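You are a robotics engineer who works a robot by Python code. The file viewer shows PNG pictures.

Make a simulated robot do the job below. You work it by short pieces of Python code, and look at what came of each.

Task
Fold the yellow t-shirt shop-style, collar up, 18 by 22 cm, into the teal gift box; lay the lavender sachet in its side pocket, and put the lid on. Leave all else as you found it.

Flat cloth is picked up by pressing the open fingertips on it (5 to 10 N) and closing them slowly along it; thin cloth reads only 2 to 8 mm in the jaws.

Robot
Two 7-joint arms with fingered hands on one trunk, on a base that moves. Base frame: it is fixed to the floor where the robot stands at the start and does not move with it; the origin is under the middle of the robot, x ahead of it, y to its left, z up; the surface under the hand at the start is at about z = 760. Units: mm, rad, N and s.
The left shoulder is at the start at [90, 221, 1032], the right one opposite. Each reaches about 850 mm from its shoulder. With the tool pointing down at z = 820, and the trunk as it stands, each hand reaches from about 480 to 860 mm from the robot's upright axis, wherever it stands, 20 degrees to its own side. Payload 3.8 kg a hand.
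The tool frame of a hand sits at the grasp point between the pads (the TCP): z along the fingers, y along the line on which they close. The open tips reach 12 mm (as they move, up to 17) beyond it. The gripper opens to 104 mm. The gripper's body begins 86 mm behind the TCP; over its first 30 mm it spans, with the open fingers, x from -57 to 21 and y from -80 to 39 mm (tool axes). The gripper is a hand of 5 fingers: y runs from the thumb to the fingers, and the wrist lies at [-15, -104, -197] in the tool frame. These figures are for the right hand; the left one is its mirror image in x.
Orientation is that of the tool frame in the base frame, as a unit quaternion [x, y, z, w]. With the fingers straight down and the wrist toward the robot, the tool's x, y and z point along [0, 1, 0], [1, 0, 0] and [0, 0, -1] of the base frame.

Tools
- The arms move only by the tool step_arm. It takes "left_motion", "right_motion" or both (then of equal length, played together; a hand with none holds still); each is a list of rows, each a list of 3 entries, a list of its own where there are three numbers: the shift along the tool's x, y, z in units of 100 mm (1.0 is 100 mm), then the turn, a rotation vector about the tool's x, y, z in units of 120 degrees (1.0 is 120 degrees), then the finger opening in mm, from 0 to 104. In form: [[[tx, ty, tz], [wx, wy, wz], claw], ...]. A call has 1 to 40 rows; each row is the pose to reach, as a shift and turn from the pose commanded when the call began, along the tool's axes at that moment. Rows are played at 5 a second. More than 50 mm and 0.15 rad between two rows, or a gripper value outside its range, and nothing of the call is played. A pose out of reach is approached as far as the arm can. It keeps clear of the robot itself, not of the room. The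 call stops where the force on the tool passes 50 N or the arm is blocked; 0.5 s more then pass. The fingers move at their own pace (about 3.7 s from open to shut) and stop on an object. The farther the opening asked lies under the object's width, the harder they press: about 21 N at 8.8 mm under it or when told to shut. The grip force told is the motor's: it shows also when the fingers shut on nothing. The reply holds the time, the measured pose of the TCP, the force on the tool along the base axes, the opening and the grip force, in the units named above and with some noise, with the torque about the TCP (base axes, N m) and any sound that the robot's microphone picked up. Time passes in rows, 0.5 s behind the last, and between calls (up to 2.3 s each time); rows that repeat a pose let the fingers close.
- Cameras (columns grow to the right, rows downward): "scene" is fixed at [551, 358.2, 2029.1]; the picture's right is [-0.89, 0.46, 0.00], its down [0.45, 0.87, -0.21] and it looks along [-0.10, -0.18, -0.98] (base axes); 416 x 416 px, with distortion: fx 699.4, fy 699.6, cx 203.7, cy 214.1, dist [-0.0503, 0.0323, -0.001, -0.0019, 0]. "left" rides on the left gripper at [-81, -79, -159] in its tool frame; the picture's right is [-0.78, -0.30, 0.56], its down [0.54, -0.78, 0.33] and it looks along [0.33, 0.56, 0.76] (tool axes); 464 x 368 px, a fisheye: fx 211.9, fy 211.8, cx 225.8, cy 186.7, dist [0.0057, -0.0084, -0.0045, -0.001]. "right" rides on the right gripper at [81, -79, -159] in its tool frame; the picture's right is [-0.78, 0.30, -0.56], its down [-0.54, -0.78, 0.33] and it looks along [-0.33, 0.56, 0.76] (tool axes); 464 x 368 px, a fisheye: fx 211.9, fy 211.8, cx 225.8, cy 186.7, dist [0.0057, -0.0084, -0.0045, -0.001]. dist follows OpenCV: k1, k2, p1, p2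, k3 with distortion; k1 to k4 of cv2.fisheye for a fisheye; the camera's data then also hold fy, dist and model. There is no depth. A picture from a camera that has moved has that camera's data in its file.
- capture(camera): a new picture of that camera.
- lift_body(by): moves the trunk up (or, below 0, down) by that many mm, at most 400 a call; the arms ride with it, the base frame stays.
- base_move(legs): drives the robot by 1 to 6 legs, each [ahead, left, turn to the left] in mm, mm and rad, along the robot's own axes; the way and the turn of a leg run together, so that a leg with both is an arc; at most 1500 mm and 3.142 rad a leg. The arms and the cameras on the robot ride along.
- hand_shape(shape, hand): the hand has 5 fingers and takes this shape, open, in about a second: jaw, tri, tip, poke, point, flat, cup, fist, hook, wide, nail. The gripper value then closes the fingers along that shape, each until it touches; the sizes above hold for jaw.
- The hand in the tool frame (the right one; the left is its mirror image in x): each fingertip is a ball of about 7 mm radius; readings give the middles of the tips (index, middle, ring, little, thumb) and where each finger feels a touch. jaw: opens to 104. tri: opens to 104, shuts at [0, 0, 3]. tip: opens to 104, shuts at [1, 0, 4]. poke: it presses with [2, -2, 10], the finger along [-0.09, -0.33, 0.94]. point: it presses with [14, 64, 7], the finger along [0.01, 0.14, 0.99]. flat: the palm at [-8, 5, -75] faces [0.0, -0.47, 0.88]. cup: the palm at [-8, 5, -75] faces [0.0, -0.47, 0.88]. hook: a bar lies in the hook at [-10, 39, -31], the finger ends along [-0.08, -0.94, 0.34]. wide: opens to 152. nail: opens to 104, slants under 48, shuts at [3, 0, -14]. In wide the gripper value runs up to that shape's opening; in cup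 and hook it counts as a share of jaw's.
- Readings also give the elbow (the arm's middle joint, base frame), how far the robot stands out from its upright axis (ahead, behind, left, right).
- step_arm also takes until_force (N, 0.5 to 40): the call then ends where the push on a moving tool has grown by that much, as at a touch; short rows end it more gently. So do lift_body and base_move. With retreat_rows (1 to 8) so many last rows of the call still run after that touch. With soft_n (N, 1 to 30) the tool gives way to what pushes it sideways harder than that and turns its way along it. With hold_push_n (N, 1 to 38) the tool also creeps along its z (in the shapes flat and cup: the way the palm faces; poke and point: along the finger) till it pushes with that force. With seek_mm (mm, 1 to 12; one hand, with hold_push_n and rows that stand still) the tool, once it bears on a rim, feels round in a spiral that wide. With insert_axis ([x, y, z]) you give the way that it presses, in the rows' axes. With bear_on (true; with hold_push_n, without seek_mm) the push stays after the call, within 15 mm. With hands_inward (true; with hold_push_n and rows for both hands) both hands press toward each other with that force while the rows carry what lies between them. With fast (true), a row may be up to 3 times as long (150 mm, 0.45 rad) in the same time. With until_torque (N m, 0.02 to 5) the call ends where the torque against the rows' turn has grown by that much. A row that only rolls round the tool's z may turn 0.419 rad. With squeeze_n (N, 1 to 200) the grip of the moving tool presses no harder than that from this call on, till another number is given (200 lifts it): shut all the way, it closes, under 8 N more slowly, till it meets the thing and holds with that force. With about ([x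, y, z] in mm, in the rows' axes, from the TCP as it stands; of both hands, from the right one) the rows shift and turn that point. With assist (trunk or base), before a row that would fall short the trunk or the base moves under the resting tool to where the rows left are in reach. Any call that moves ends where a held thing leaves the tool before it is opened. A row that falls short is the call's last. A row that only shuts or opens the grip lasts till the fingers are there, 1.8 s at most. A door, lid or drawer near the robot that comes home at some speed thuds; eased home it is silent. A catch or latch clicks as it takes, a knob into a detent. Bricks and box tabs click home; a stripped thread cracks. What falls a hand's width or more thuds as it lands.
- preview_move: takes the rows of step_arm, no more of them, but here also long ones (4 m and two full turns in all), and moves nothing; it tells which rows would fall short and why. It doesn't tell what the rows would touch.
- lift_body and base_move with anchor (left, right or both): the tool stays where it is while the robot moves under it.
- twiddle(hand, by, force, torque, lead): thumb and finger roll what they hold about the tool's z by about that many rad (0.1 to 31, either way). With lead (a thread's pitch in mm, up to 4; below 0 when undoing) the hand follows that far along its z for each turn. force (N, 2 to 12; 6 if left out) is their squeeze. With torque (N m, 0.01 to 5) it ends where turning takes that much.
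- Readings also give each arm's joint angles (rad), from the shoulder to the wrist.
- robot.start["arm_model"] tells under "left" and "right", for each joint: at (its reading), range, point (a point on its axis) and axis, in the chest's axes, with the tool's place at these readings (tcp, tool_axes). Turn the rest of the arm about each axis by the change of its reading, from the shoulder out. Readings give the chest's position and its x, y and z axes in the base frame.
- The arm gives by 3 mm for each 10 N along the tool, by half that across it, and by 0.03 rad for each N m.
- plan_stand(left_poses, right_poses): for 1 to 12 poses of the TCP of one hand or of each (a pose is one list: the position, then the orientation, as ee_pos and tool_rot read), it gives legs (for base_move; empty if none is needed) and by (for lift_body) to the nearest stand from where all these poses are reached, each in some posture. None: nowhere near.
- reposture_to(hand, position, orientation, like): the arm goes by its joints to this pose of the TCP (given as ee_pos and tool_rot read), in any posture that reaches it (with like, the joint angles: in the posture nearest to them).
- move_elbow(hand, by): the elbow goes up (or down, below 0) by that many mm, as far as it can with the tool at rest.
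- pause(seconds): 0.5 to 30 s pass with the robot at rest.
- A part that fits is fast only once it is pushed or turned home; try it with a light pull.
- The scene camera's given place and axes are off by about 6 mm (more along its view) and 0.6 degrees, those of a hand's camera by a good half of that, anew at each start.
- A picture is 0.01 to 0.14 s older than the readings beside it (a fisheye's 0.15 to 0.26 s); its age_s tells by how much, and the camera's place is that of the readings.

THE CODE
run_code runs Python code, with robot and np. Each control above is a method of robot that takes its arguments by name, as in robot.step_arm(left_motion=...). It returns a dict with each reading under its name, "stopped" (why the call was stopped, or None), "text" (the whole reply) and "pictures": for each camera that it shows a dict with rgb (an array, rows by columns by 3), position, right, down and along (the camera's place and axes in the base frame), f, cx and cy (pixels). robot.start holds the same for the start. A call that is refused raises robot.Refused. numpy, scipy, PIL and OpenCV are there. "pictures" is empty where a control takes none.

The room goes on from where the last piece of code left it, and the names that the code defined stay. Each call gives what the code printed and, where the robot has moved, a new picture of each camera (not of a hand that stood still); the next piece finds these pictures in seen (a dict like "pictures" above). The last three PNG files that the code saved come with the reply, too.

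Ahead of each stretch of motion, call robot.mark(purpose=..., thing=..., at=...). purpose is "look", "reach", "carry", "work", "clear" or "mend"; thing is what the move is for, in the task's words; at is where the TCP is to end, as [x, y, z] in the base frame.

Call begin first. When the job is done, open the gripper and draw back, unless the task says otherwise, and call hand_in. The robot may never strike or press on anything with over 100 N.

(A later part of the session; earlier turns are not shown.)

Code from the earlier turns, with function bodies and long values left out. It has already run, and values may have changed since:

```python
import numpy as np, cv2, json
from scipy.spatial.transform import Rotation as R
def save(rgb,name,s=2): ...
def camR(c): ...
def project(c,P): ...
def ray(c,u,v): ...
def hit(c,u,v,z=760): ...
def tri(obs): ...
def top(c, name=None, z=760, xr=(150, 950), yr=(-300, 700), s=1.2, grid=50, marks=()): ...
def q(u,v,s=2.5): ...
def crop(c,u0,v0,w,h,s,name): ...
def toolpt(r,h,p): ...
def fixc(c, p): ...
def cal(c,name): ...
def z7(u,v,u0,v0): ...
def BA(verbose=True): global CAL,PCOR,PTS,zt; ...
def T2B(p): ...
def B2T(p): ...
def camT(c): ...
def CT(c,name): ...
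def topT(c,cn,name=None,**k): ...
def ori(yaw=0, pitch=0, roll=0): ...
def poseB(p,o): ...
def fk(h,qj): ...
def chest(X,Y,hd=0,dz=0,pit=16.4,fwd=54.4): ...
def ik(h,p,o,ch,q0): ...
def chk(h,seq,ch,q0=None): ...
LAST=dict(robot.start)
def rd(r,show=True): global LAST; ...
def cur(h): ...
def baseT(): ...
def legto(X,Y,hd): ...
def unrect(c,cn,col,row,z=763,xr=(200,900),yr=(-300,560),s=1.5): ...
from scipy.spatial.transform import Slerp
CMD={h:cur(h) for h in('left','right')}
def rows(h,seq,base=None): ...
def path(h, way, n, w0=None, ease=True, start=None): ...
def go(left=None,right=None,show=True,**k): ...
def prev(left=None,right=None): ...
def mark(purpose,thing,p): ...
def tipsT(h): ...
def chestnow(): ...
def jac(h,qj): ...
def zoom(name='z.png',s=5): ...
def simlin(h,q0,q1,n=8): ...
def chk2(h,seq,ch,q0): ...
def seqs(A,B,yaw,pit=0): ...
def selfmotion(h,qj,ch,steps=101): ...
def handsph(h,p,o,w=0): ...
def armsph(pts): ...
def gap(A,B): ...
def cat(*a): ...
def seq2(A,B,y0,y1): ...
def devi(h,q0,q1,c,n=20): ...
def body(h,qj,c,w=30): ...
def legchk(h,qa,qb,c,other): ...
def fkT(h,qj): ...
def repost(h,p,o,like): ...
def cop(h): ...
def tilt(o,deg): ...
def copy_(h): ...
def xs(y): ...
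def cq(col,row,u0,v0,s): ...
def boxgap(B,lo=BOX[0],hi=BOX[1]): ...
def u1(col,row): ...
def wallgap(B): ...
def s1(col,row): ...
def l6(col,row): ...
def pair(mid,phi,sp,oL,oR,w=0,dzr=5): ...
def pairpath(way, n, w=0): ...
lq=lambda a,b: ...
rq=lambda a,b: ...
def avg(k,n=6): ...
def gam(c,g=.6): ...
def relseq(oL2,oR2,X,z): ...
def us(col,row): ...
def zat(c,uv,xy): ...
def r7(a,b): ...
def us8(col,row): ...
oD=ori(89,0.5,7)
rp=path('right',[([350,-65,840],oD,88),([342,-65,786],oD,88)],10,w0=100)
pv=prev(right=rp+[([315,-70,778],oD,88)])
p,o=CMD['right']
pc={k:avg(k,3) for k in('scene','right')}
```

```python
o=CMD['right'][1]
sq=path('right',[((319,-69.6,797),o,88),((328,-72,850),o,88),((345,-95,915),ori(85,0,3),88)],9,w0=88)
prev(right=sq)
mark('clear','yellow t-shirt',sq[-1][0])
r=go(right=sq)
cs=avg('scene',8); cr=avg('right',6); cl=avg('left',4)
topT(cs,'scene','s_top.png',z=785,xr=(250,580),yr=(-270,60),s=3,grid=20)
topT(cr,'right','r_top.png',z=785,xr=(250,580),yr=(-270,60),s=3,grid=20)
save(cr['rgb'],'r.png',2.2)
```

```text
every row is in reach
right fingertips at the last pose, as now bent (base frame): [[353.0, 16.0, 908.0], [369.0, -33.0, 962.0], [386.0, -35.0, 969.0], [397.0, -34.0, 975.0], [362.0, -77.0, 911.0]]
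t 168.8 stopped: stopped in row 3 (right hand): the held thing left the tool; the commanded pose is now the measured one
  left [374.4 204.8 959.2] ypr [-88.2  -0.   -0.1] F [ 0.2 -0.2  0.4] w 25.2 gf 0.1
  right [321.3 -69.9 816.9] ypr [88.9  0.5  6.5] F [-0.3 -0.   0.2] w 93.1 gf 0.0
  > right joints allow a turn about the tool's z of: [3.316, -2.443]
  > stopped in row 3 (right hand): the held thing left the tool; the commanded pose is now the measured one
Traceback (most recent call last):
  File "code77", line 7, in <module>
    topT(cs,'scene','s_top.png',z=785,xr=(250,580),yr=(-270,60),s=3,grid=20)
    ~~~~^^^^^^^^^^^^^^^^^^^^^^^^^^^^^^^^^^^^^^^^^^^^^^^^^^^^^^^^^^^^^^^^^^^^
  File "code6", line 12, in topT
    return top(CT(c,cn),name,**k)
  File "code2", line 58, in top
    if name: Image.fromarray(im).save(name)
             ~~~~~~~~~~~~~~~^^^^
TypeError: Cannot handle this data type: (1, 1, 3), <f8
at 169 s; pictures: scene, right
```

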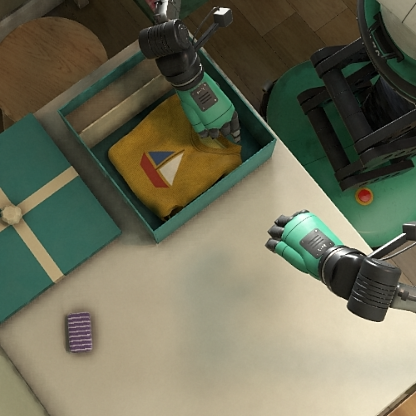

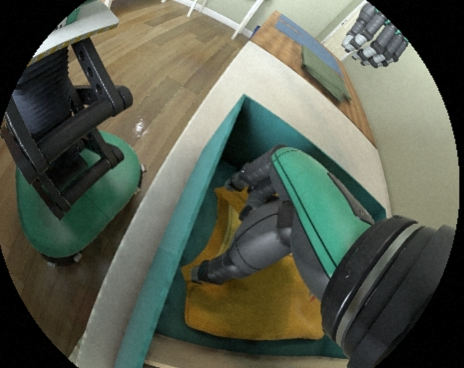

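```python
o=CMD['right'][1]
sq=path('right',[((328,-72,850),o,93),((345,-95,915),ori(85,0,3),93)],6,w0=93)
mark('clear','yellow t-shirt',sq[-1][0])
r=go(right=sq)
def u8(c):
    c=dict(c); c['rgb']=np.clip(c['rgb'],0,255).astype(np.uint8); return c
cs=u8(avg('scene',8)); cr=u8(avg('right',6)); cl=u8(avg('left',4))
topT(cs,'scene','s_top.png',z=785,xr=(250,580),yr=(-270,60),s=3,grid=20)
topT(cr,'right','r_top.png',z=785,xr=(250,580),yr=(-270,60),s=3,grid=20)
save(cr['rgb'],'r.png',2.2)
```

```text
t 170.4 stopped: None
  left [374.3 204.8 959.1] ypr [-88.2  -0.   -0.1] F [ 0.  -0.3  0.3] w 25.2 gf 0.0
  right [344.9 -95.1 915.1] ypr [84.8  0.1  2.9] F [-0.1  0.2 -0.2] w 95.5 gf 0.0
  > right joints allow a turn about the tool's z of: [4.014, -2.269]
at 170 s; pictures: scene, right, s_top.png, r_top.png, r.png
```

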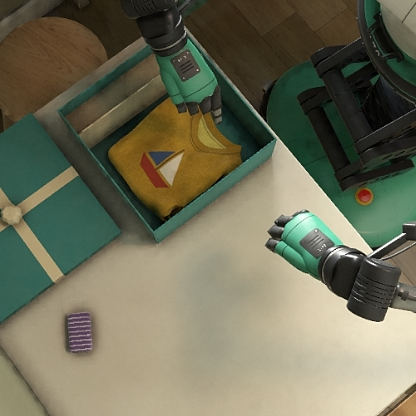

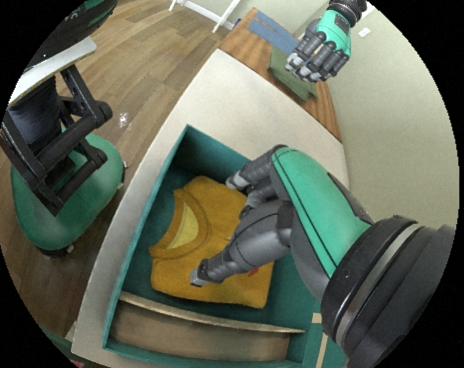

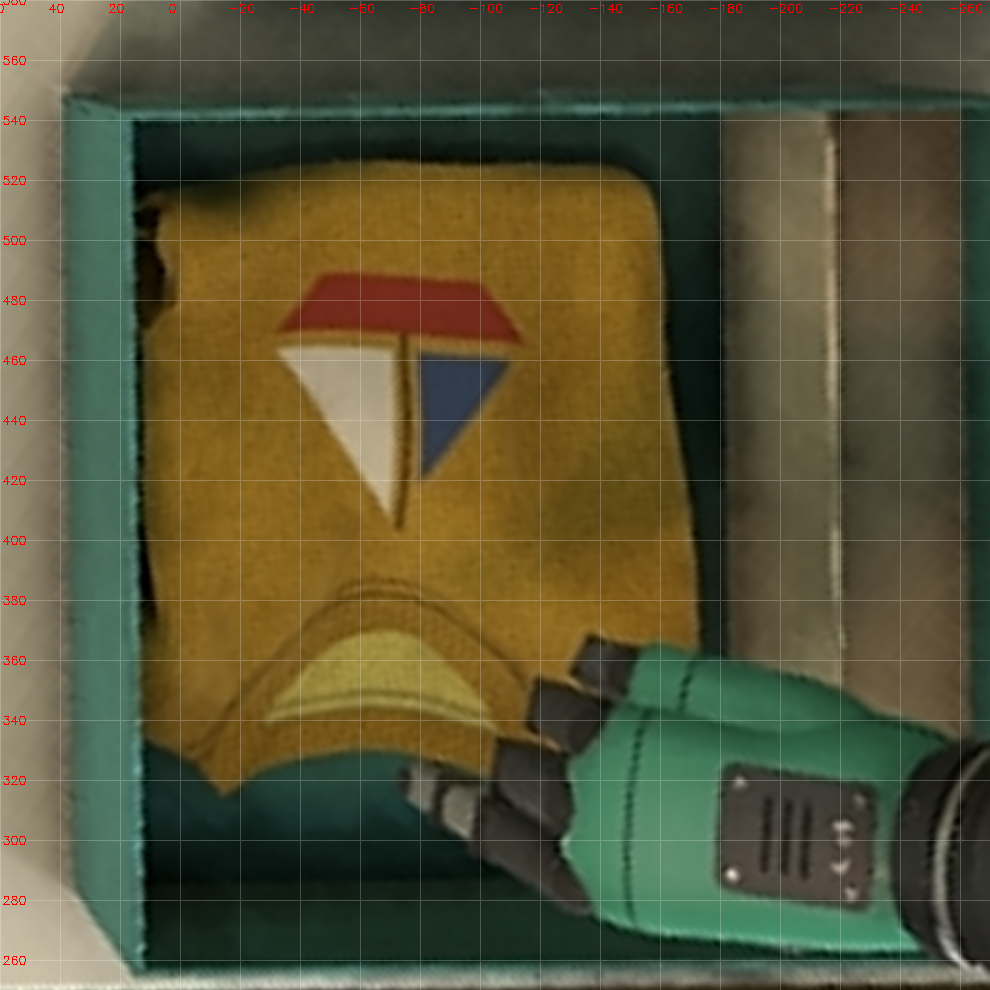

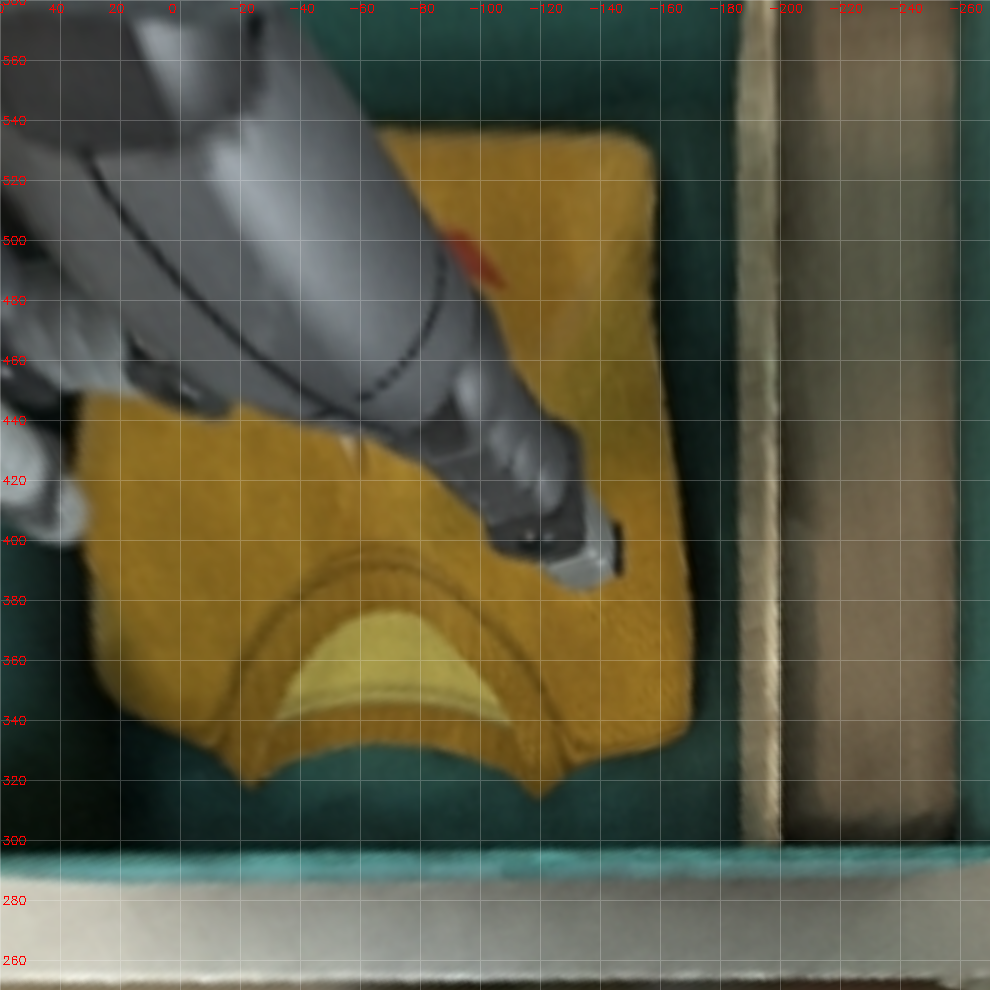

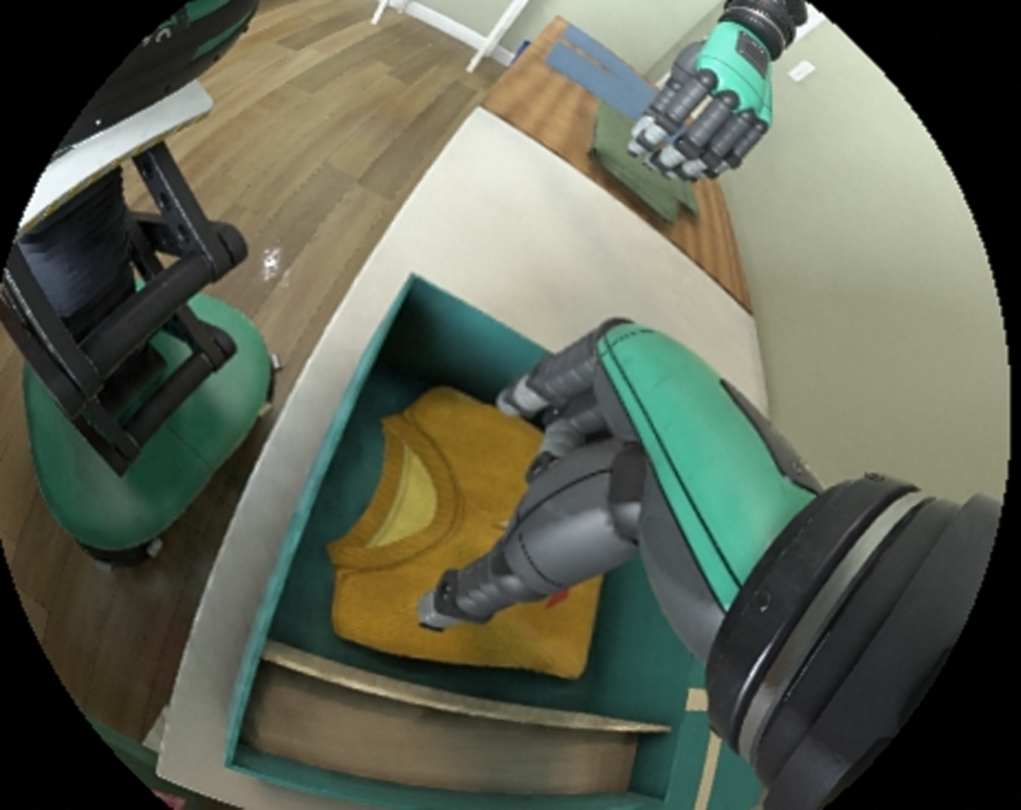

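```python
crop(cs,90,70,190,170,5.5,'sc.png')
crop(cr,120,150,180,190,5.5,'rc.png')
save(cl['rgb'],'l.png',2.2)
```

```text
at 170 s; pictures: sc.png, rc.png, l.png
```

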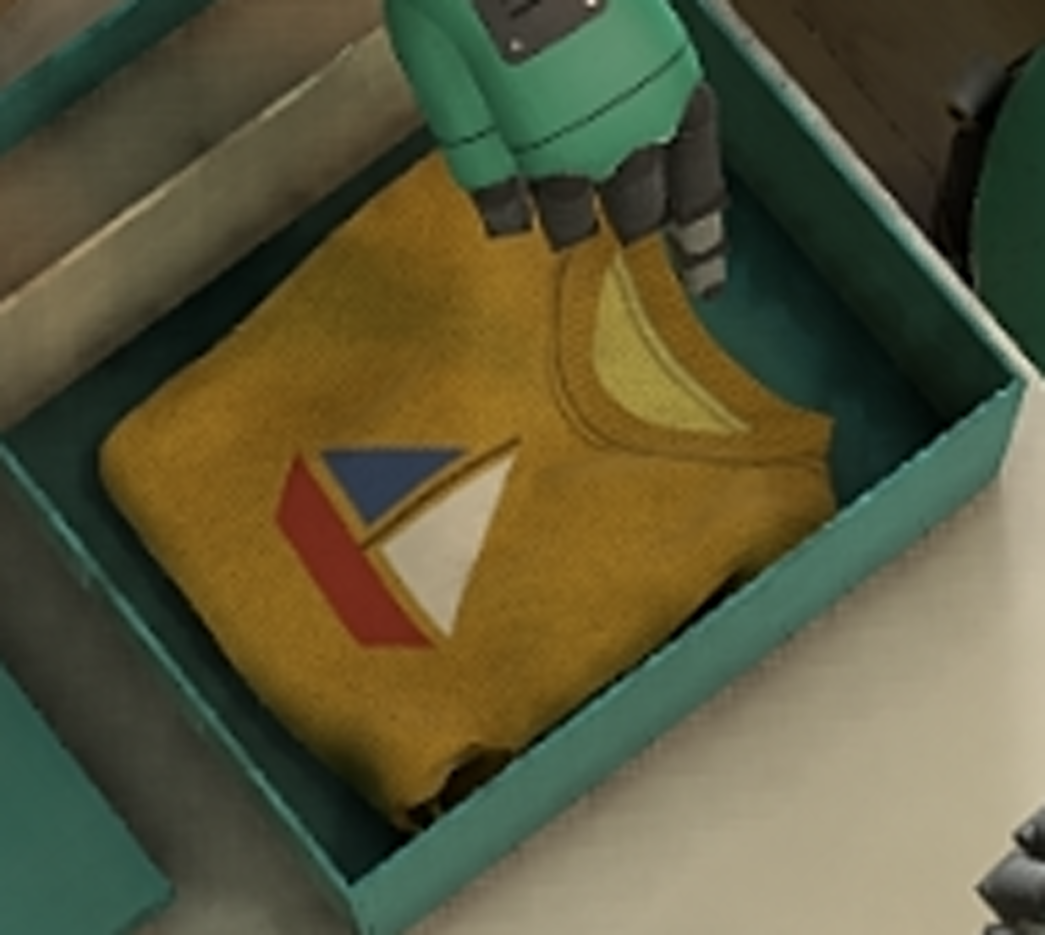

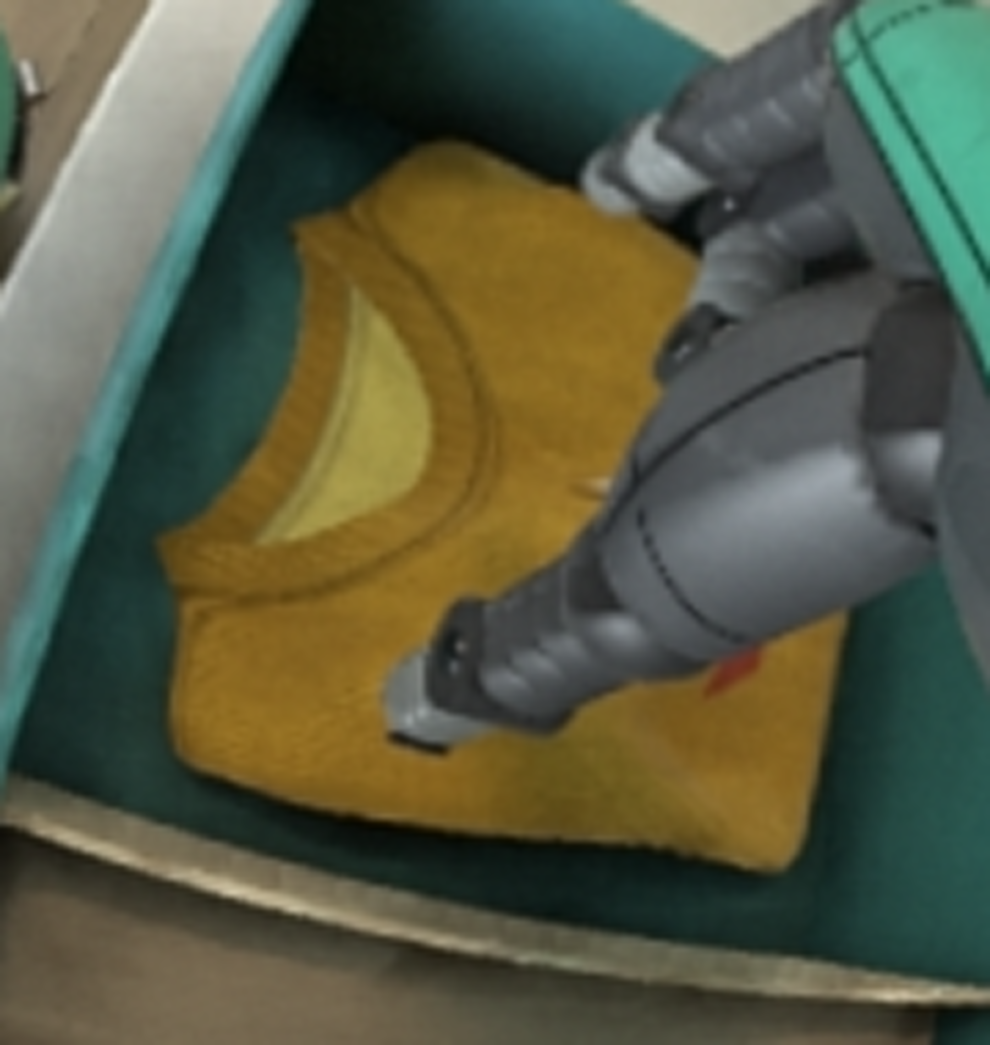

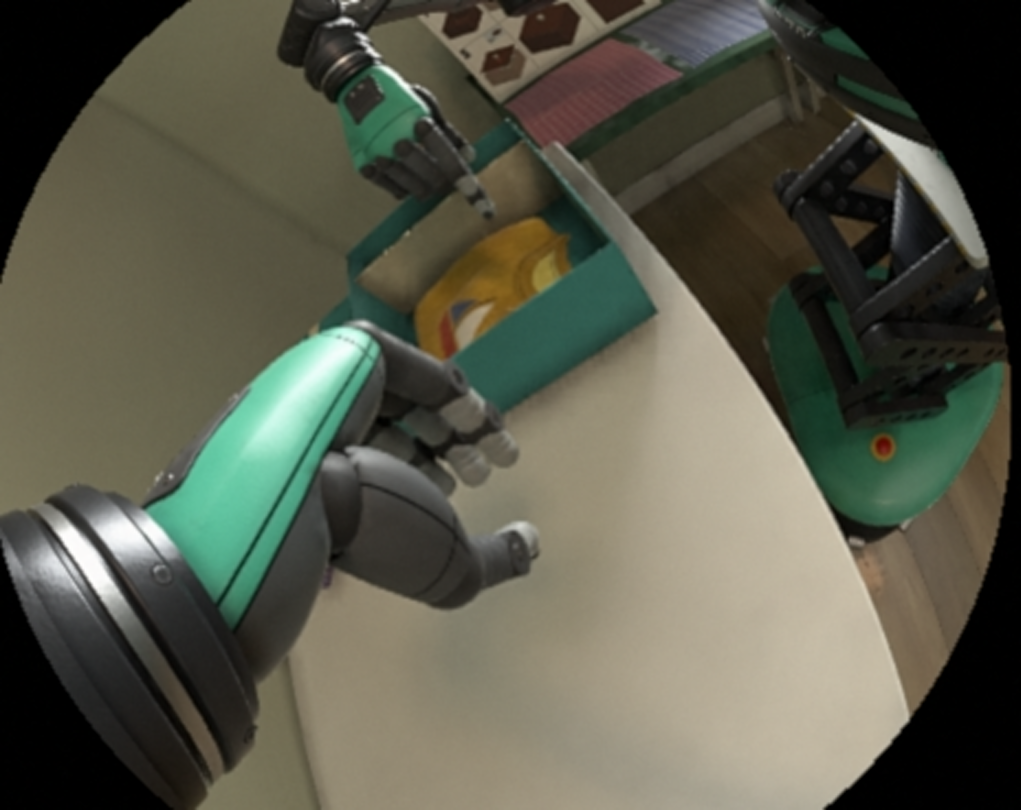

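```python
S=CT(cs,'scene'); Rr=CT(cr,'right'); L=CT(cl,'left')
fs=lambda c,r:(S,)+cq(c,r,90,70,5.5)
fr=lambda c,r:(Rr,)+cq(c,r,120,150,5.5)
print('left collar tip',tri([fs(833,420),fr(293,228)]))
print('left seam',tri([fs(826,462),fr(348,208)]))
print('inner left',tri([fs(750,433),fr(352,287)]))
print('inner right',tri([fs(618,255),fr(255,543)]))
print('mast top',tri([fs(520,438),fr(575,490)]))
print('hull right top',tri([fs(299,452),fr(706,696)]))
print('hull right bot',tri([fs(276,517),fr(757,670)]))
print('fold corner R',tri([fs(101,455),fr(790,868)]))
print('box NL rim',tri([fs(1023,378),(Rr,)+l6(413,274)]))
for z in (785,795,805,815):
    print(z,'R left edge',[hit(Rr,*cq(c,r,120,150,5.5),z)[:2].round(0).tolist() for c,r in [(420,155),(455,141),(520,170),(600,205),(690,255)]])
    print(z,'S left edge',[hit(S,*cq(c,r,90,70,5.5),z)[:2].round(0).tolist() for c,r in [(835,505),(760,565),(730,580),(650,650),(580,700),(520,745),(470,742),(405,825)]])
for z in (775,785,795):
    print(z,'R right edge',[hit(Rr,*cq(c,r,120,150,5.5),z)[:2].round(0).tolist() for c,r in [(158,540),(180,755),(330,812),(600,845),(780,872),(845,620)]])
    print(z,'S right edge',[hit(S,*cq(c,r,90,70,5.5),z)[:2].round(0).tolist() for c,r in [(435,155),(330,235),(240,325),(110,435),(100,465),(200,625),(300,745)]])
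```

```text
left collar tip (array([316.3, -17.7, 775.6]), [[-2.0, 0.3], [-1.3, -2.0]])
left seam (array([328.4,  -6.4, 780.7]), [[-2.0, 0.3], [-1.3, -1.9]])
inner left (array([340.2, -29.3, 779.3]), [[-0.7, 0.1], [-0.4, -0.7]])
inner right (array([ 337.8, -107.6,  779.6]), [[-1.2, -0.1], [-0.7, -1.4]])
mast top (array([408.8, -68.3, 809.8]), [[-1.4, -0.2], [-0.7, -1.5]])
hull right top (array([ 468.6, -110.3,  805.2]), [[-1.2, -0.5], [-0.5, -1.4]])
hull right bot (array([487.6, -97.6, 802.2]), [[-1.1, -0.5], [-0.5, -1.2]])
fold corner R (array([ 520.7, -153.5,  795.8]), [[-1.5, -1.0], [-0.5, -1.8]])
box NL rim (array([282.9,  29.5, 873.2]), [[-1.7, 0.7], [-1.4, -1.8]])
785 R left edge [[345.0, 17.0], [354.0, 27.0], [377.0, 29.0], [408.0, 32.0], [445.0, 32.0]]
785 S left edge [[333.0, 10.0], [366.0, 11.0], [377.0, 9.0], [413.0, 12.0], [442.0, 12.0], [467.0, 12.0], [479.0, 1.0], [513.0, 10.0]]
795 R left edge [[343.0, 10.0], [351.0, 20.0], [374.0, 22.0], [403.0, 25.0], [439.0, 25.0]]
795 S left edge [[335.0, 12.0], [368.0, 13.0], [379.0, 11.0], [415.0, 14.0], [443.0, 14.0], [468.0, 14.0], [481.0, 3.0], [514.0, 12.0]]
805 R left edge [[340.0, 4.0], [348.0, 14.0], [370.0, 16.0], [398.0, 18.0], [433.0, 18.0]]
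805 S left edge [[337.0, 14.0], [370.0, 15.0], [381.0, 13.0], [416.0, 16.0], [445.0, 15.0], [469.0, 16.0], [482.0, 5.0], [515.0, 14.0]]
815 R left edge [[338.0, -2.0], [346.0, 7.0], [366.0, 9.0], [393.0, 12.0], [427.0, 11.0]]
815 S left edge [[340.0, 16.0], [372.0, 17.0], [383.0, 15.0], [418.0, 18.0], [446.0, 17.0], [470.0, 18.0], [483.0, 7.0], [516.0, 16.0]]
775 R right edge [[316.0, -118.0], [339.0, -169.0], [382.0, -171.0], [466.0, -160.0], [537.0, -158.0], [546.0, -66.0]]
775 S right edge [[363.0, -175.0], [410.0, -173.0], [453.0, -166.0], [512.0, -161.0], [520.0, -154.0], [526.0, -88.0], [524.0, -35.0]]
785 R right edge [[314.0, -119.0], [337.0, -169.0], [378.0, -171.0], [460.0, -161.0], [528.0, -158.0], [537.0, -69.0]]
785 S right edge [[365.0, -171.0], [411.0, -170.0], [455.0, -162.0], [512.0, -158.0], [521.0, -151.0], [527.0, -86.0], [525.0, -32.0]]
795 R right edge [[313.0, -121.0], [335.0, -168.0], [375.0, -171.0], [453.0, -161.0], [520.0, -158.0], [527.0, -72.0]]
795 S right edge [[367.0, -168.0], [413.0, -166.0], [456.0, -159.0], [513.0, -154.0], [522.0, -148.0], [528.0, -83.0], [526.0, -30.0]]
at 170 s; pictures: none, as the robot has not moved
```

```python
print(baseT(), LAST['right_joint angles'], LAST['trunk travel left (down, up)'], LAST['stands out'])
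print(robot.start['arm_model']['right'])
P=[poseB((751,81,775),ori(58)),poseB((751,81,860),ori(58)),poseB((480,-218,840),ori(0)),poseB((480,-218,910),ori(0)),poseB((726,-160,800),ori(30)),poseB((726,-160,920),ori(30)),poseB((413,-106,920),ori(30)),poseB((413,-106,880),ori(30))]
r=robot.plan_stand(right_poses=[[float(x) for x in p] for p in P]); print(r['text'] if r else r)
```

```text
(np.float64(-91.27291118115811), np.float64(56.45312820842104), np.float64(-13.980450991271857)) [1.513, 0.677, -0.93, 1.85, 1.831, -1.529, -0.564] [-126.0, 331.0] [550.0, 370.0, 580.0, 460.0]
{'at': [1.77221, 0.54, -1.09432, 2.14588, -2.0916, 1.91428, -1.7825], 'range': [[-1.15192, 2.96706], [-0.40143, 2.56563], [-2.56563, 2.56563], [0.03491, 2.51327], [-2.86234, 2.86234], [-2.00713, 2.00713], [-3.00197, 3.00197]], 'point': [[39.6, -152.2, 0.2], [39.6, -221.2, 0.2], [113.3, -266.2, 15.2], [295.6, -348.8, 66.3], [305.5, -252.8, 117.1], [270.2, -47.8, 197.5], [314.6, -47.6, 165.2]], 'axis': [[0.0, -1.0, -0.0001], [0.2003, 0.0001, -0.9797], [0.8403, -0.5141, 0.1717], [-0.409, -0.3935, 0.8233], [-0.1585, 0.9192, 0.3606], [-0.5759, 0.2105, -0.7899], [0.8085, 0.0038, -0.5885]], 'slides': [False, False, False, False, False, False, False], 'tcp': [427.5, -32.0, 39.4], 'tool_axes': [[-0.0028, 1.0, 0.0026], [0.9566, 0.0019, 0.2915], [0.2915, 0.0033, -0.9566]]}
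legs: [[75.0, 0.0, 0.0], [0.0, 0.0, 1.047]]
by: -100.0
at 170 s; pictures: scene
```

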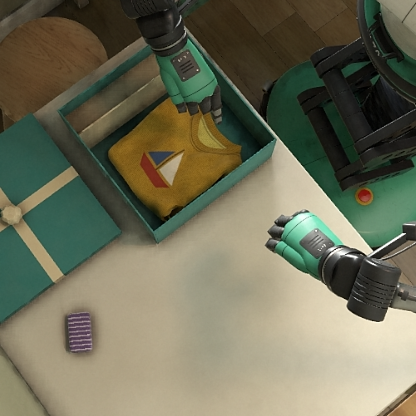

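```python
import itertools,time
print(chestnow()[0], chest(*baseT())[0])
q0=np.array(LAST['right_joint angles'])
def interp(way,step=70):
    out=[way[0]]
    for (p0,o0),(p1,o1) in zip(way[:-1],way[1:]):
        p0=np.array(p0,float);p1=np.array(p1,float)
        n=int(np.ceil(max(np.linalg.norm(p1-p0)/step,(o0.inv()*o1).magnitude()/0.35,1)))
        sl=Slerp([0,1],R.concatenate([o0,o1]))
        for i in range(1,n+1): out.append((p0+(p1-p0)*i/n,sl(i/n)))
    return out
def ev(X,Y,hd,dz,ly=30,px=490):
    ch=chest(X,Y,hd,dz)
    bx,by,bh=baseT(); rel=R.from_euler('z',hd-bh,degrees=True)
    p,o=cur('right'); p0=np.array([X,Y,dz])+rel.apply(p-[bx,by,0]); o0=rel*o
    way=[(p0,o0),((751,81,880),ori(58)),((751,81,775),ori(58)),((720,50,910),ori(50)),((px,-218,910),ori(0)),((px,-218,840),ori(0)),((px,-218,910),ori(0)),((726,-160,880),ori(ly)),((726,-160,798),ori(ly)),((716,-158,915),ori(ly)),((413,-106,915),ori(ly)),((413,-106,880),ori(ly))]
    sq=interp(way,110)
    E,M,Q,_=chk2('right',sq,ch,q0)
    return max(E),min(M),E,M,Q
t=time.time()
for X,Y,hd,dz in [(0,20,0,0),(0,20,15,0),(0,20,30,0),(-20,30,30,0),(-20,30,20,-60),(-20,30,40,-60),(0,30,15,-60),(20,20,10,0),(20,20,25,0)]:
    e=ev(X,Y,hd,dz); print((X,Y,hd,dz),e[0],e[1],e[2],e[3])
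print(time.time()-t)
```

```text
[ -37.48107614   44.35153809 1043.7       ] [ -37.75956397   46.22172213 1043.5       ]
(0, 20, 0, 0) 259 0.01 [0, 0, 0, 14, 16, 2, 16, 73, 125, 173, 215, 221, 215, 160, 104, 46, 47, 50, 50, 117, 185, 255, 259] [np.float64(0.59), np.float64(0.7), np.float64(0.68), np.float64(0.16), np.float64(0.16), np.float64(0.01), np.float64(0.01), np.float64(0.01), np.float64(0.01), np.float64(0.01), np.float64(0.01), np.float64(0.01), np.float64(0.01), np.float64(0.01), np.float64(0.01), np.float64(0.01), np.float64(0.01), np.float64(0.01), np.float64(0.01), np.float64(0.01), np.float64(0.01), np.float64(0.01), np.float64(0.01)]
(0, 20, 15, 0) 42 0.01 [0, 0, 0, 0, 0, 0, 0, 0, 0, 0, 0, 3, 0, 0, 0, 0, 0, 0, 0, 0, 0, 35, 42] [np.float64(0.59), np.float64(0.69), np.float64(0.78), np.float64(0.86), np.float64(0.85), np.float64(0.92), np.float64(0.82), np.float64(0.81), np.float64(0.49), np.float64(0.23), np.float64(0.03), np.float64(0.01), np.float64(0.03), np.float64(0.31), np.float64(0.64), np.float64(0.78), np.float64(0.97), np.float64(0.86), np.float64(0.75), np.float64(0.56), np.float64(0.17), np.float64(0.01), np.float64(0.01)]
(0, 20, 30, 0) 65 0.01 [0, 0, 0, 0, 0, 0, 0, 0, 0, 0, 0, 10, 19, 10, 0, 0, 0, 0, 0, 0, 0, 0, 57, 65] [np.float64(0.59), np.float64(0.68), np.float64(0.74), np.float64(0.81), np.float64(0.87), np.float64(1.06), np.float64(0.95), np.float64(0.82), np.float64(0.6), np.float64(0.32), np.float64(0.1), np.float64(0.01), np.float64(0.01), np.float64(0.01), np.float64(0.2), np.float64(0.51), np.float64(0.88), np.float64(0.87), np.float64(0.84), np.float64(0.85), np.float64(0.42), np.float64(0.05), np.float64(0.01), np.float64(0.01)]
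(-20, 30, 30, 0) 51 0.01 [0, 0, 0, 0, 0, 0, 0, 0, 0, 0, 0, 0, 4, 0, 0, 0, 0, 0, 0, 0, 0, 0, 43, 51] [np.float64(0.59), np.float64(0.67), np.float64(0.73), np.float64(0.8), np.float64(0.85), np.float64(1.04), np.float64(0.93), np.float64(0.81), np.float64(0.69), np.float64(0.4), np.float64(0.18), np.float64(0.03), np.float64(0.01), np.float64(0.03), np.float64(0.29), np.float64(0.6), np.float64(0.96), np.float64(0.98), np.float64(0.95), np.float64(0.86), np.float64(0.5), np.float64(0.12), np.float64(0.01), np.float64(0.01)]
(-20, 30, 20, -60) 24 0.01 [0, 0, 0, 0, 0, 0, 0, 0, 0, 0, 0, 0, 0, 0, 0, 0, 0, 0, 0, 0, 0, 0, 11, 24] [np.float64(0.59), np.float64(0.65), np.float64(0.69), np.float64(0.73), np.float64(0.77), np.float64(0.89), np.float64(0.83), np.float64(0.73), np.float64(0.72), np.float64(0.57), np.float64(0.32), np.float64(0.15), np.float64(0.06), np.float64(0.15), np.float64(0.41), np.float64(0.7), np.float64(0.72), np.float64(0.92), np.float64(0.79), np.float64(0.67), np.float64(0.65), np.float64(0.27), np.float64(0.01), np.float64(0.01)]
(-20, 30, 40, -60) 39 0.01 [0, 0, 0, 0, 0, 0, 0, 0, 0, 0, 0, 0, 0, 11, 0, 0, 0, 0, 0, 0, 0, 0, 0, 25, 39] [np.float64(0.59), np.float64(0.65), np.float64(0.68), np.float64(0.71), np.float64(0.72), np.float64(0.74), np.float64(0.99), np.float64(0.85), np.float64(0.69), np.float64(0.66), np.float64(0.4), np.float64(0.22), np.float64(0.1), np.float64(0.01), np.float64(0.1), np.float64(0.28), np.float64(0.49), np.float64(0.75), np.float64(0.7), np.float64(0.71), np.float64(0.71), np.float64(0.47), np.float64(0.18), np.float64(0.01), np.float64(0.01)]
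(0, 30, 15, -60) 27 0.01 [0, 0, 0, 0, 0, 0, 0, 0, 0, 0, 0, 0, 0, 0, 0, 0, 0, 0, 0, 0, 0, 14, 27] [np.float64(0.59), np.float64(0.66), np.float64(0.72), np.float64(0.77), np.float64(0.89), np.float64(0.84), np.float64(0.74), np.float64(0.73), np.float64(0.55), np.float64(0.3), np.float64(0.13), np.float64(0.03), np.float64(0.13), np.float64(0.38), np.float64(0.66), np.float64(0.71), np.float64(0.91), np.float64(0.79), np.float64(0.69), np.float64(0.63), np.float64(0.25), np.float64(0.01), np.float64(0.01)]
(20, 20, 10, 0) 44 0.01 [0, 0, 0, 0, 0, 0, 0, 0, 0, 0, 0, 7, 0, 0, 0, 0, 0, 0, 0, 0, 0, 37, 44] [np.float64(0.59), np.float64(0.7), np.float64(0.79), np.float64(0.75), np.float64(0.74), np.float64(0.87), np.float64(0.83), np.float64(0.81), np.float64(0.48), np.float64(0.21), np.float64(0.01), np.float64(0.01), np.float64(0.01), np.float64(0.29), np.float64(0.62), np.float64(0.76), np.float64(0.95), np.float64(0.84), np.float64(0.75), np.float64(0.54), np.float64(0.16), np.float64(0.01), np.float64(0.01)]
(20, 20, 25, 0) 72 0.01 [0, 0, 0, 0, 0, 0, 0, 0, 0, 0, 0, 19, 28, 19, 0, 0, 0, 0, 0, 0, 0, 0, 64, 72] [np.float64(0.59), np.float64(0.68), np.float64(0.75), np.float64(0.81), np.float64(0.87), np.float64(1.06), np.float64(0.94), np.float64(0.82), np.float64(0.58), np.float64(0.29), np.float64(0.06), np.float64(0.01), np.float64(0.01), np.float64(0.01), np.float64(0.16), np.float64(0.46), np.float64(0.83), np.float64(0.82), np.float64(0.8), np.float64(0.8), np.float64(0.38), np.float64(0.01), np.float64(0.01), np.float64(0.01)]
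14.018293380737305
at 170 s; pictures: none, as the robot has not moved
```

```python
def ev2(X,Y,hd,dz,lys=(-15,0,15,30,45,60),px=495):
    ch=chest(X,Y,hd,dz)
    bx,by,bh=baseT(); rel=R.from_euler('z',hd-bh,degrees=True)
    p,o=cur('right'); p0=np.array([X,Y,dz])+rel.apply(p-[bx,by,0]); o0=rel*o
    way=[(p0,o0),((751,81,880),ori(58)),((751,81,772),ori(58)),((720,50,910),ori(50)),((px,-218,910),ori(0)),((px,-218,840),ori(0)),((px,-218,910),ori(0))]
    E,M,Q,q=chk2('right',interp(way,150),ch,q0)
    print((X,Y,hd,dz),'sachet',max(E),float(min(M)),[float(m) for m in M])
    for ly in lys:
        way=[((px,-218,910),ori(0)),((726,-160,880),ori(ly)),((726,-160,798),ori(ly)),((716,-158,915),ori(ly)),((413,-106,915),ori(ly)),((413,-106,880),ori(ly))]
        E,M,Q,_=chk2('right',interp(way,150),ch,q); print('    lid yaw',ly,max(E),[float(m) for m in M],Q[-1])
for s_ in [(-50,40,20,-60),(-50,50,30,-60),(-60,50,25,-100),(-30,60,20,-60),(-40,40,25,0)]: ev2(*s_,lys=(0,20,40,60))
```

```text
(-50, 40, 20, -60) sachet 0 0.19 [0.59, 0.64, 0.68, 0.71, 0.42, 0.59, 0.72, 0.71, 0.53, 0.28, 0.19, 0.28]
    lid yaw 0 20 [0.28, 0.58, 0.66, 0.84, 0.62, 0.53, 0.29, 0.01, 0.01] [0.9, 2.0, -0.2, 2.5, 1.6, -1.3, 1.2]
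    lid yaw 20 12 [0.28, 0.66, 0.72, 0.91, 0.67, 0.65, 0.34, 0.01, 0.01] [1.1, 2.2, -0.5, 2.5, 1.8, -1.0, 0.7]
    lid yaw 40 0 [0.28, 0.71, 0.67, 0.85, 0.64, 0.68, 0.44, 0.09, 0.03] [1.8, 1.9, -1.1, 2.5, 1.8, -1.2, 0.3]
    lid yaw 60 0 [0.28, 0.59, 0.67, 0.54, 0.69, 0.52, 0.62, 0.57, 0.2, 0.15] [1.9, 1.9, -1.2, 2.4, 2.0, -1.2, -0.2]
(-50, 50, 30, -60) sachet 0 0.16 [0.59, 0.64, 0.67, 0.7, 0.74, 0.92, 0.7, 0.69, 0.45, 0.25, 0.16, 0.25]
    lid yaw 0 35 [0.25, 0.58, 0.69, 0.9, 0.59, 0.54, 0.21, 0.01, 0.01] [1.3, 2.4, -0.6, 2.5, 1.8, -1.2, 0.9]
    lid yaw 20 23 [0.25, 0.62, 0.77, 1.0, 0.67, 0.65, 0.27, 0.01, 0.01] [1.5, 2.4, -0.9, 2.5, 1.9, -1.1, 0.4]
    lid yaw 40 4 [0.25, 0.67, 0.72, 0.94, 0.63, 0.69, 0.38, 0.05, 0.01] [1.9, 2.3, -1.1, 2.5, 1.9, -1.2, 0.1]
    lid yaw 60 0 [0.25, 0.55, 0.74, 0.55, 0.73, 0.49, 0.58, 0.51, 0.16, 0.11] [2.1, 2.2, -1.3, 2.4, 2.0, -1.4, -0.3]
(-60, 50, 25, -100) sachet 0 0.25 [0.59, 0.62, 0.64, 0.66, 0.44, 0.69, 0.65, 0.63, 0.51, 0.36, 0.25, 0.36]
    lid yaw 0 8 [0.36, 0.52, 0.57, 0.77, 0.54, 0.43, 0.33, 0.05, 0.01] [1.2, 2.2, -0.4, 2.5, 1.7, -1.3, 1.0]
    lid yaw 20 0 [0.36, 0.6, 0.62, 0.84, 0.59, 0.54, 0.41, 0.09, 0.02] [1.7, 2.1, -0.8, 2.5, 1.7, -1.3, 0.6]
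    lid yaw 40 0 [0.36, 0.64, 0.58, 0.78, 0.55, 0.57, 0.51, 0.18, 0.1] [1.9, 2.0, -1.0, 2.4, 1.9, -1.3, 0.2]
    lid yaw 60 0 [0.36, 0.67, 0.57, 0.45, 0.62, 0.43, 0.5, 0.52, 0.29, 0.22] [1.9, 2.0, -1.1, 2.3, 2.1, -1.3, -0.2]
(-30, 60, 20, -60) sachet 0 0.15 [0.59, 0.64, 0.68, 0.71, 0.75, 0.86, 0.72, 0.71, 0.46, 0.24, 0.15, 0.24]
    lid yaw 0 32 [0.24, 0.59, 0.66, 0.85, 0.61, 0.52, 0.23, 0.01, 0.01] [1.0, 2.1, -0.3, 2.5, 1.7, -1.2, 1.0]
    lid yaw 20 22 [0.24, 0.62, 0.73, 0.94, 0.67, 0.65, 0.28, 0.01, 0.01] [1.2, 2.2, -0.6, 2.5, 1.9, -1.0, 0.5]
    lid yaw 40 5 [0.24, 0.67, 0.69, 0.88, 0.64, 0.68, 0.38, 0.05, 0.01] [1.4, 2.2, -0.8, 2.5, 2.0, -1.0, 0.1]
    lid yaw 60 0 [0.24, 0.54, 0.71, 0.55, 0.71, 0.52, 0.61, 0.51, 0.16, 0.1] [2.0, 2.0, -1.3, 2.4, 2.0, -1.2, -0.2]
(-40, 40, 25, 0) sachet 0 0.1 [0.59, 0.66, 0.72, 0.78, 0.84, 0.86, 0.81, 0.73, 0.37, 0.14, 0.1, 0.14]
    lid yaw 0 50 [0.14, 0.51, 0.82, 0.99, 0.72, 0.51, 0.13, 0.01, 0.01] [0.8, 2.3, -0.5, 2.5, 1.7, -1.0, 1.1]
    lid yaw 20 40 [0.14, 0.54, 0.92, 1.08, 0.83, 0.57, 0.18, 0.01, 0.01] [1.0, 2.3, -0.7, 2.5, 1.8, -0.7, 0.5]
    lid yaw 40 21 [0.14, 0.59, 0.88, 1.07, 0.79, 0.69, 0.29, 0.01, 0.01] [1.2, 2.3, -0.9, 2.5, 2.0, -0.7, -0.0]
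    lid yaw 60 0 [0.14, 0.46, 0.87, 0.7, 0.84, 0.62, 0.78, 0.42, 0.05, 0.02] [1.9, 2.1, -1.5, 2.5, 1.9, -1.1, -0.3]
at 170 s; pictures: none, as the robot has not moved
```

```python
for s_ in [(-30,35,15,0),(-35,40,18,0),(-35,35,15,-50)]: ev2(*s_,lys=(58,70,85),px=500)
crop(cs,0,170,70,90,10,'knob.png')
crop(cs,50,295,60,70,12,'sach.png')
topT(cs,'scene','s_top.png',z=780,xr=(680,820),yr=(10,150),s=6,grid=10)
```

```text
(-30, 35, 15, 0) sachet 0 0.15 [0.59, 0.68, 0.76, 0.57, 0.54, 0.81, 0.81, 0.45, 0.18, 0.15, 0.18]
    lid yaw 58 0 [0.18, 0.5, 0.84, 0.68, 0.81, 0.64, 0.75, 0.45, 0.08, 0.05] [1.7, 1.8, -1.2, 2.5, 1.8, -1.0, -0.1]
    lid yaw 70 0 [0.18, 0.43, 0.74, 0.76, 0.56, 0.67, 0.53, 0.67, 0.54, 0.15, 0.12] [1.7, 1.8, -1.3, 2.4, 1.9, -1.1, -0.4]
    lid yaw 85 3 [0.18, 0.39, 0.64, 0.79, 0.62, 0.16, 0.16, 0.3, 0.55, 0.65, 0.25, 0.22] [1.8, 1.7, -1.3, 2.3, 2.1, -1.2, -0.7]
(-35, 40, 18, 0) sachet 0 0.15 [0.59, 0.68, 0.76, 0.67, 0.65, 0.81, 0.81, 0.43, 0.18, 0.15, 0.18]
    lid yaw 58 0 [0.18, 0.5, 0.87, 0.68, 0.82, 0.63, 0.76, 0.44, 0.07, 0.04] [1.7, 1.9, -1.3, 2.5, 1.8, -1.0, -0.2]
    lid yaw 70 0 [0.18, 0.43, 0.73, 0.77, 0.56, 0.67, 0.53, 0.67, 0.53, 0.15, 0.12] [1.8, 1.9, -1.4, 2.4, 2.0, -1.1, -0.4]
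    lid yaw 85 2 [0.18, 0.39, 0.64, 0.82, 0.62, 0.16, 0.16, 0.34, 0.54, 0.64, 0.24, 0.22] [1.8, 1.8, -1.4, 2.3, 2.1, -1.2, -0.7]
(-35, 35, 15, -50) sachet 0 0.18 [0.59, 0.66, 0.71, 0.34, 0.51, 0.75, 0.74, 0.52, 0.26, 0.18, 0.26]
    lid yaw 58 0 [0.26, 0.57, 0.69, 0.59, 0.74, 0.57, 0.66, 0.53, 0.16, 0.11] [1.8, 1.8, -1.2, 2.4, 1.9, -1.2, -0.1]
    lid yaw 70 0 [0.26, 0.5, 0.7, 0.63, 0.48, 0.61, 0.46, 0.59, 0.61, 0.23, 0.19] [1.9, 1.7, -1.2, 2.3, 2.0, -1.2, -0.3]
    lid yaw 85 10 [0.26, 0.46, 0.71, 0.64, 0.53, 0.16, 0.16, 0.16, 0.48, 0.56, 0.33, 0.28] [1.9, 1.6, -1.3, 2.2, 2.1, -1.3, -0.6]
at 170 s; pictures: knob.png, sach.png, s_top.png
```

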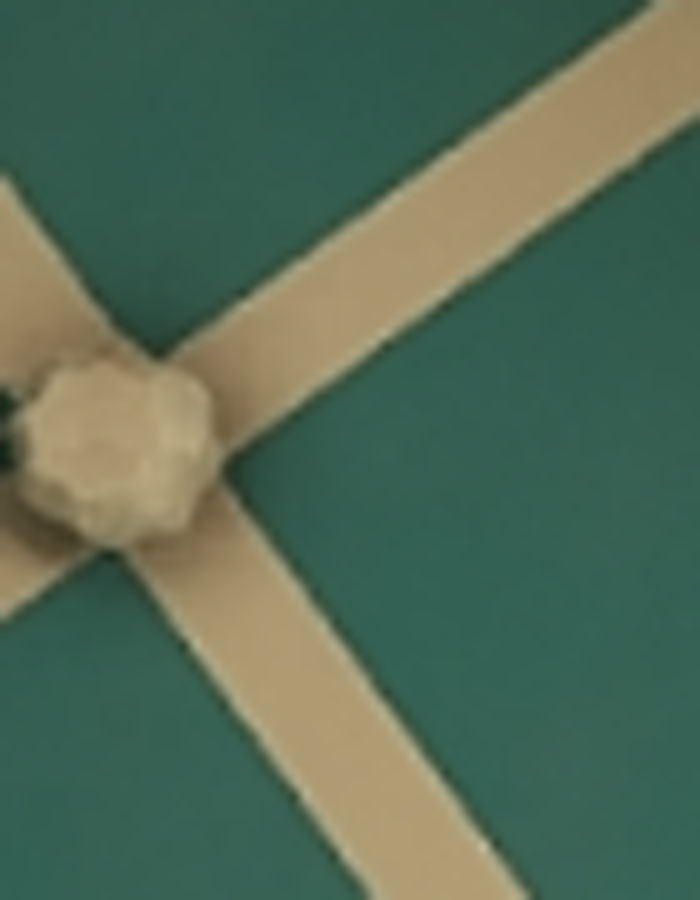

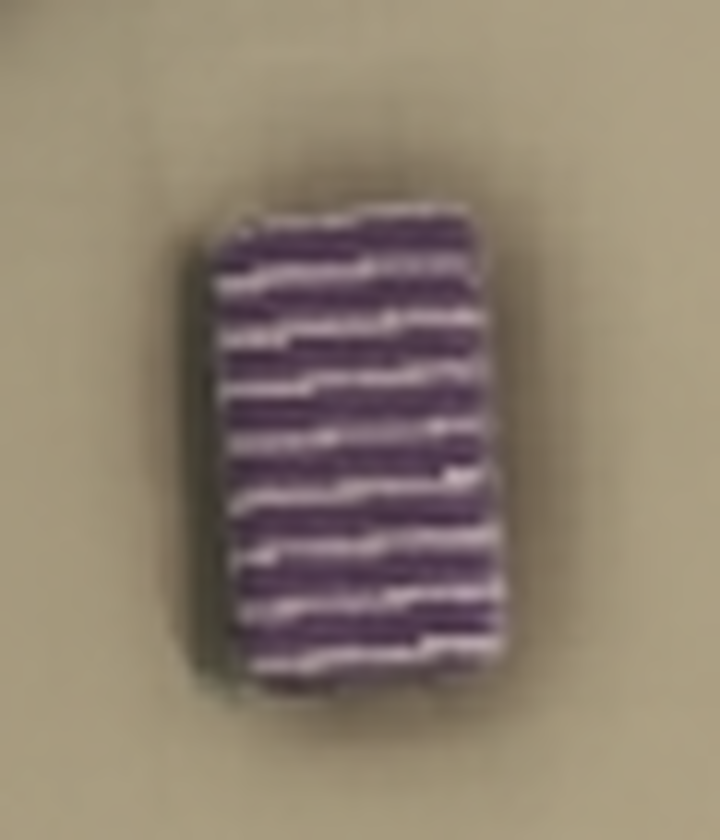

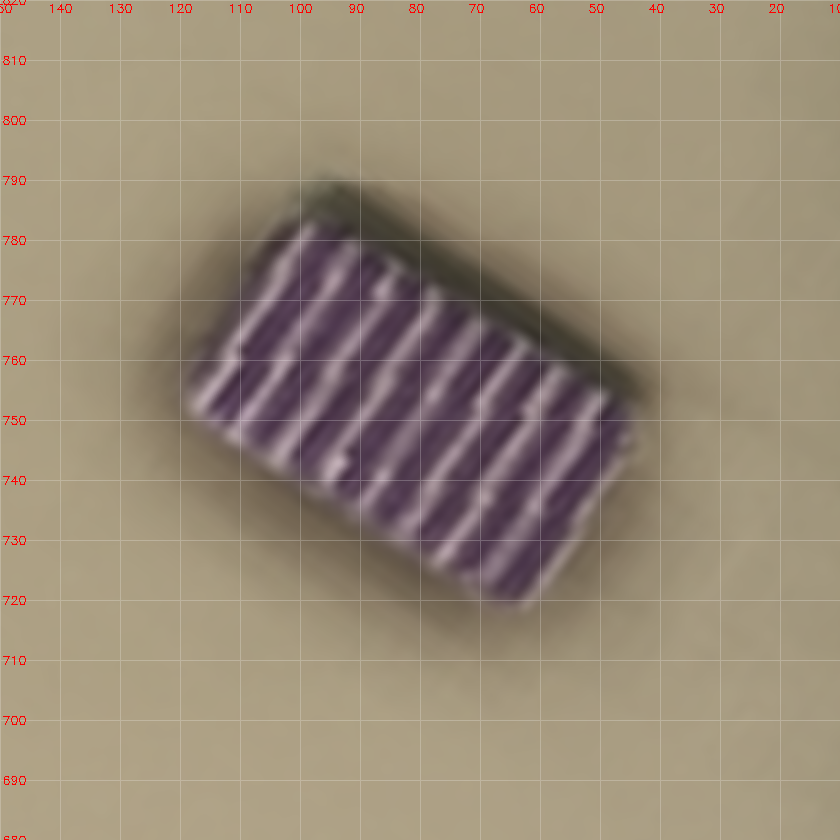

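```python
lg=legto(-33,36,16); print(lg)
mark('reach','lavender sachet',(413,130,915))
r=rd(robot.base_move(legs=[lg]))
for k in('left','right'): CMD[k]=cur(k)
print(baseT(), r['text'].split('\n')[-3:])
cs=u8(avg('scene',8)); cr=u8(avg('right',8))
topT(cs,'scene','s_top.png',z=785,xr=(250,580),yr=(-270,60),s=3,grid=20)
topT(cr,'right','r_top.png',z=790,xr=(250,580),yr=(-270,60),s=3,grid=20)
save(cr['rgb'],'r.png',2.2)
```

```text
[58.56930799827229, -21.72387918098696, 0.5232575810304916]
t 172.4 stopped: None
  left [296.1 396.5 959.4] ypr [-58.1  -0.   -0.1] F [0.2 0.3 0.3] w 25.2 gf 0.0
  right [421.1 122.7 914.9] ypr [115.2   0.2   2.9] F [ 0.   0.2 -0.1] w 95.5 gf 0.0
(np.float64(-29.98437916474309), np.float64(37.65829266051397), np.float64(16.558199489201016)) ['stands out: [550.0, 380.0, 580.0, 460.0]', 'chest position: [10.7, 54.3, 1043.8]', 'chest axes: [[0.8555, 0.4345, -0.2816], [-0.4527, 0.8917, 0.0003], [0.2512, 0.1272, 0.9595]]']
at 172 s; pictures: scene, right, left, s_top.png, r_top.png, r.png
```

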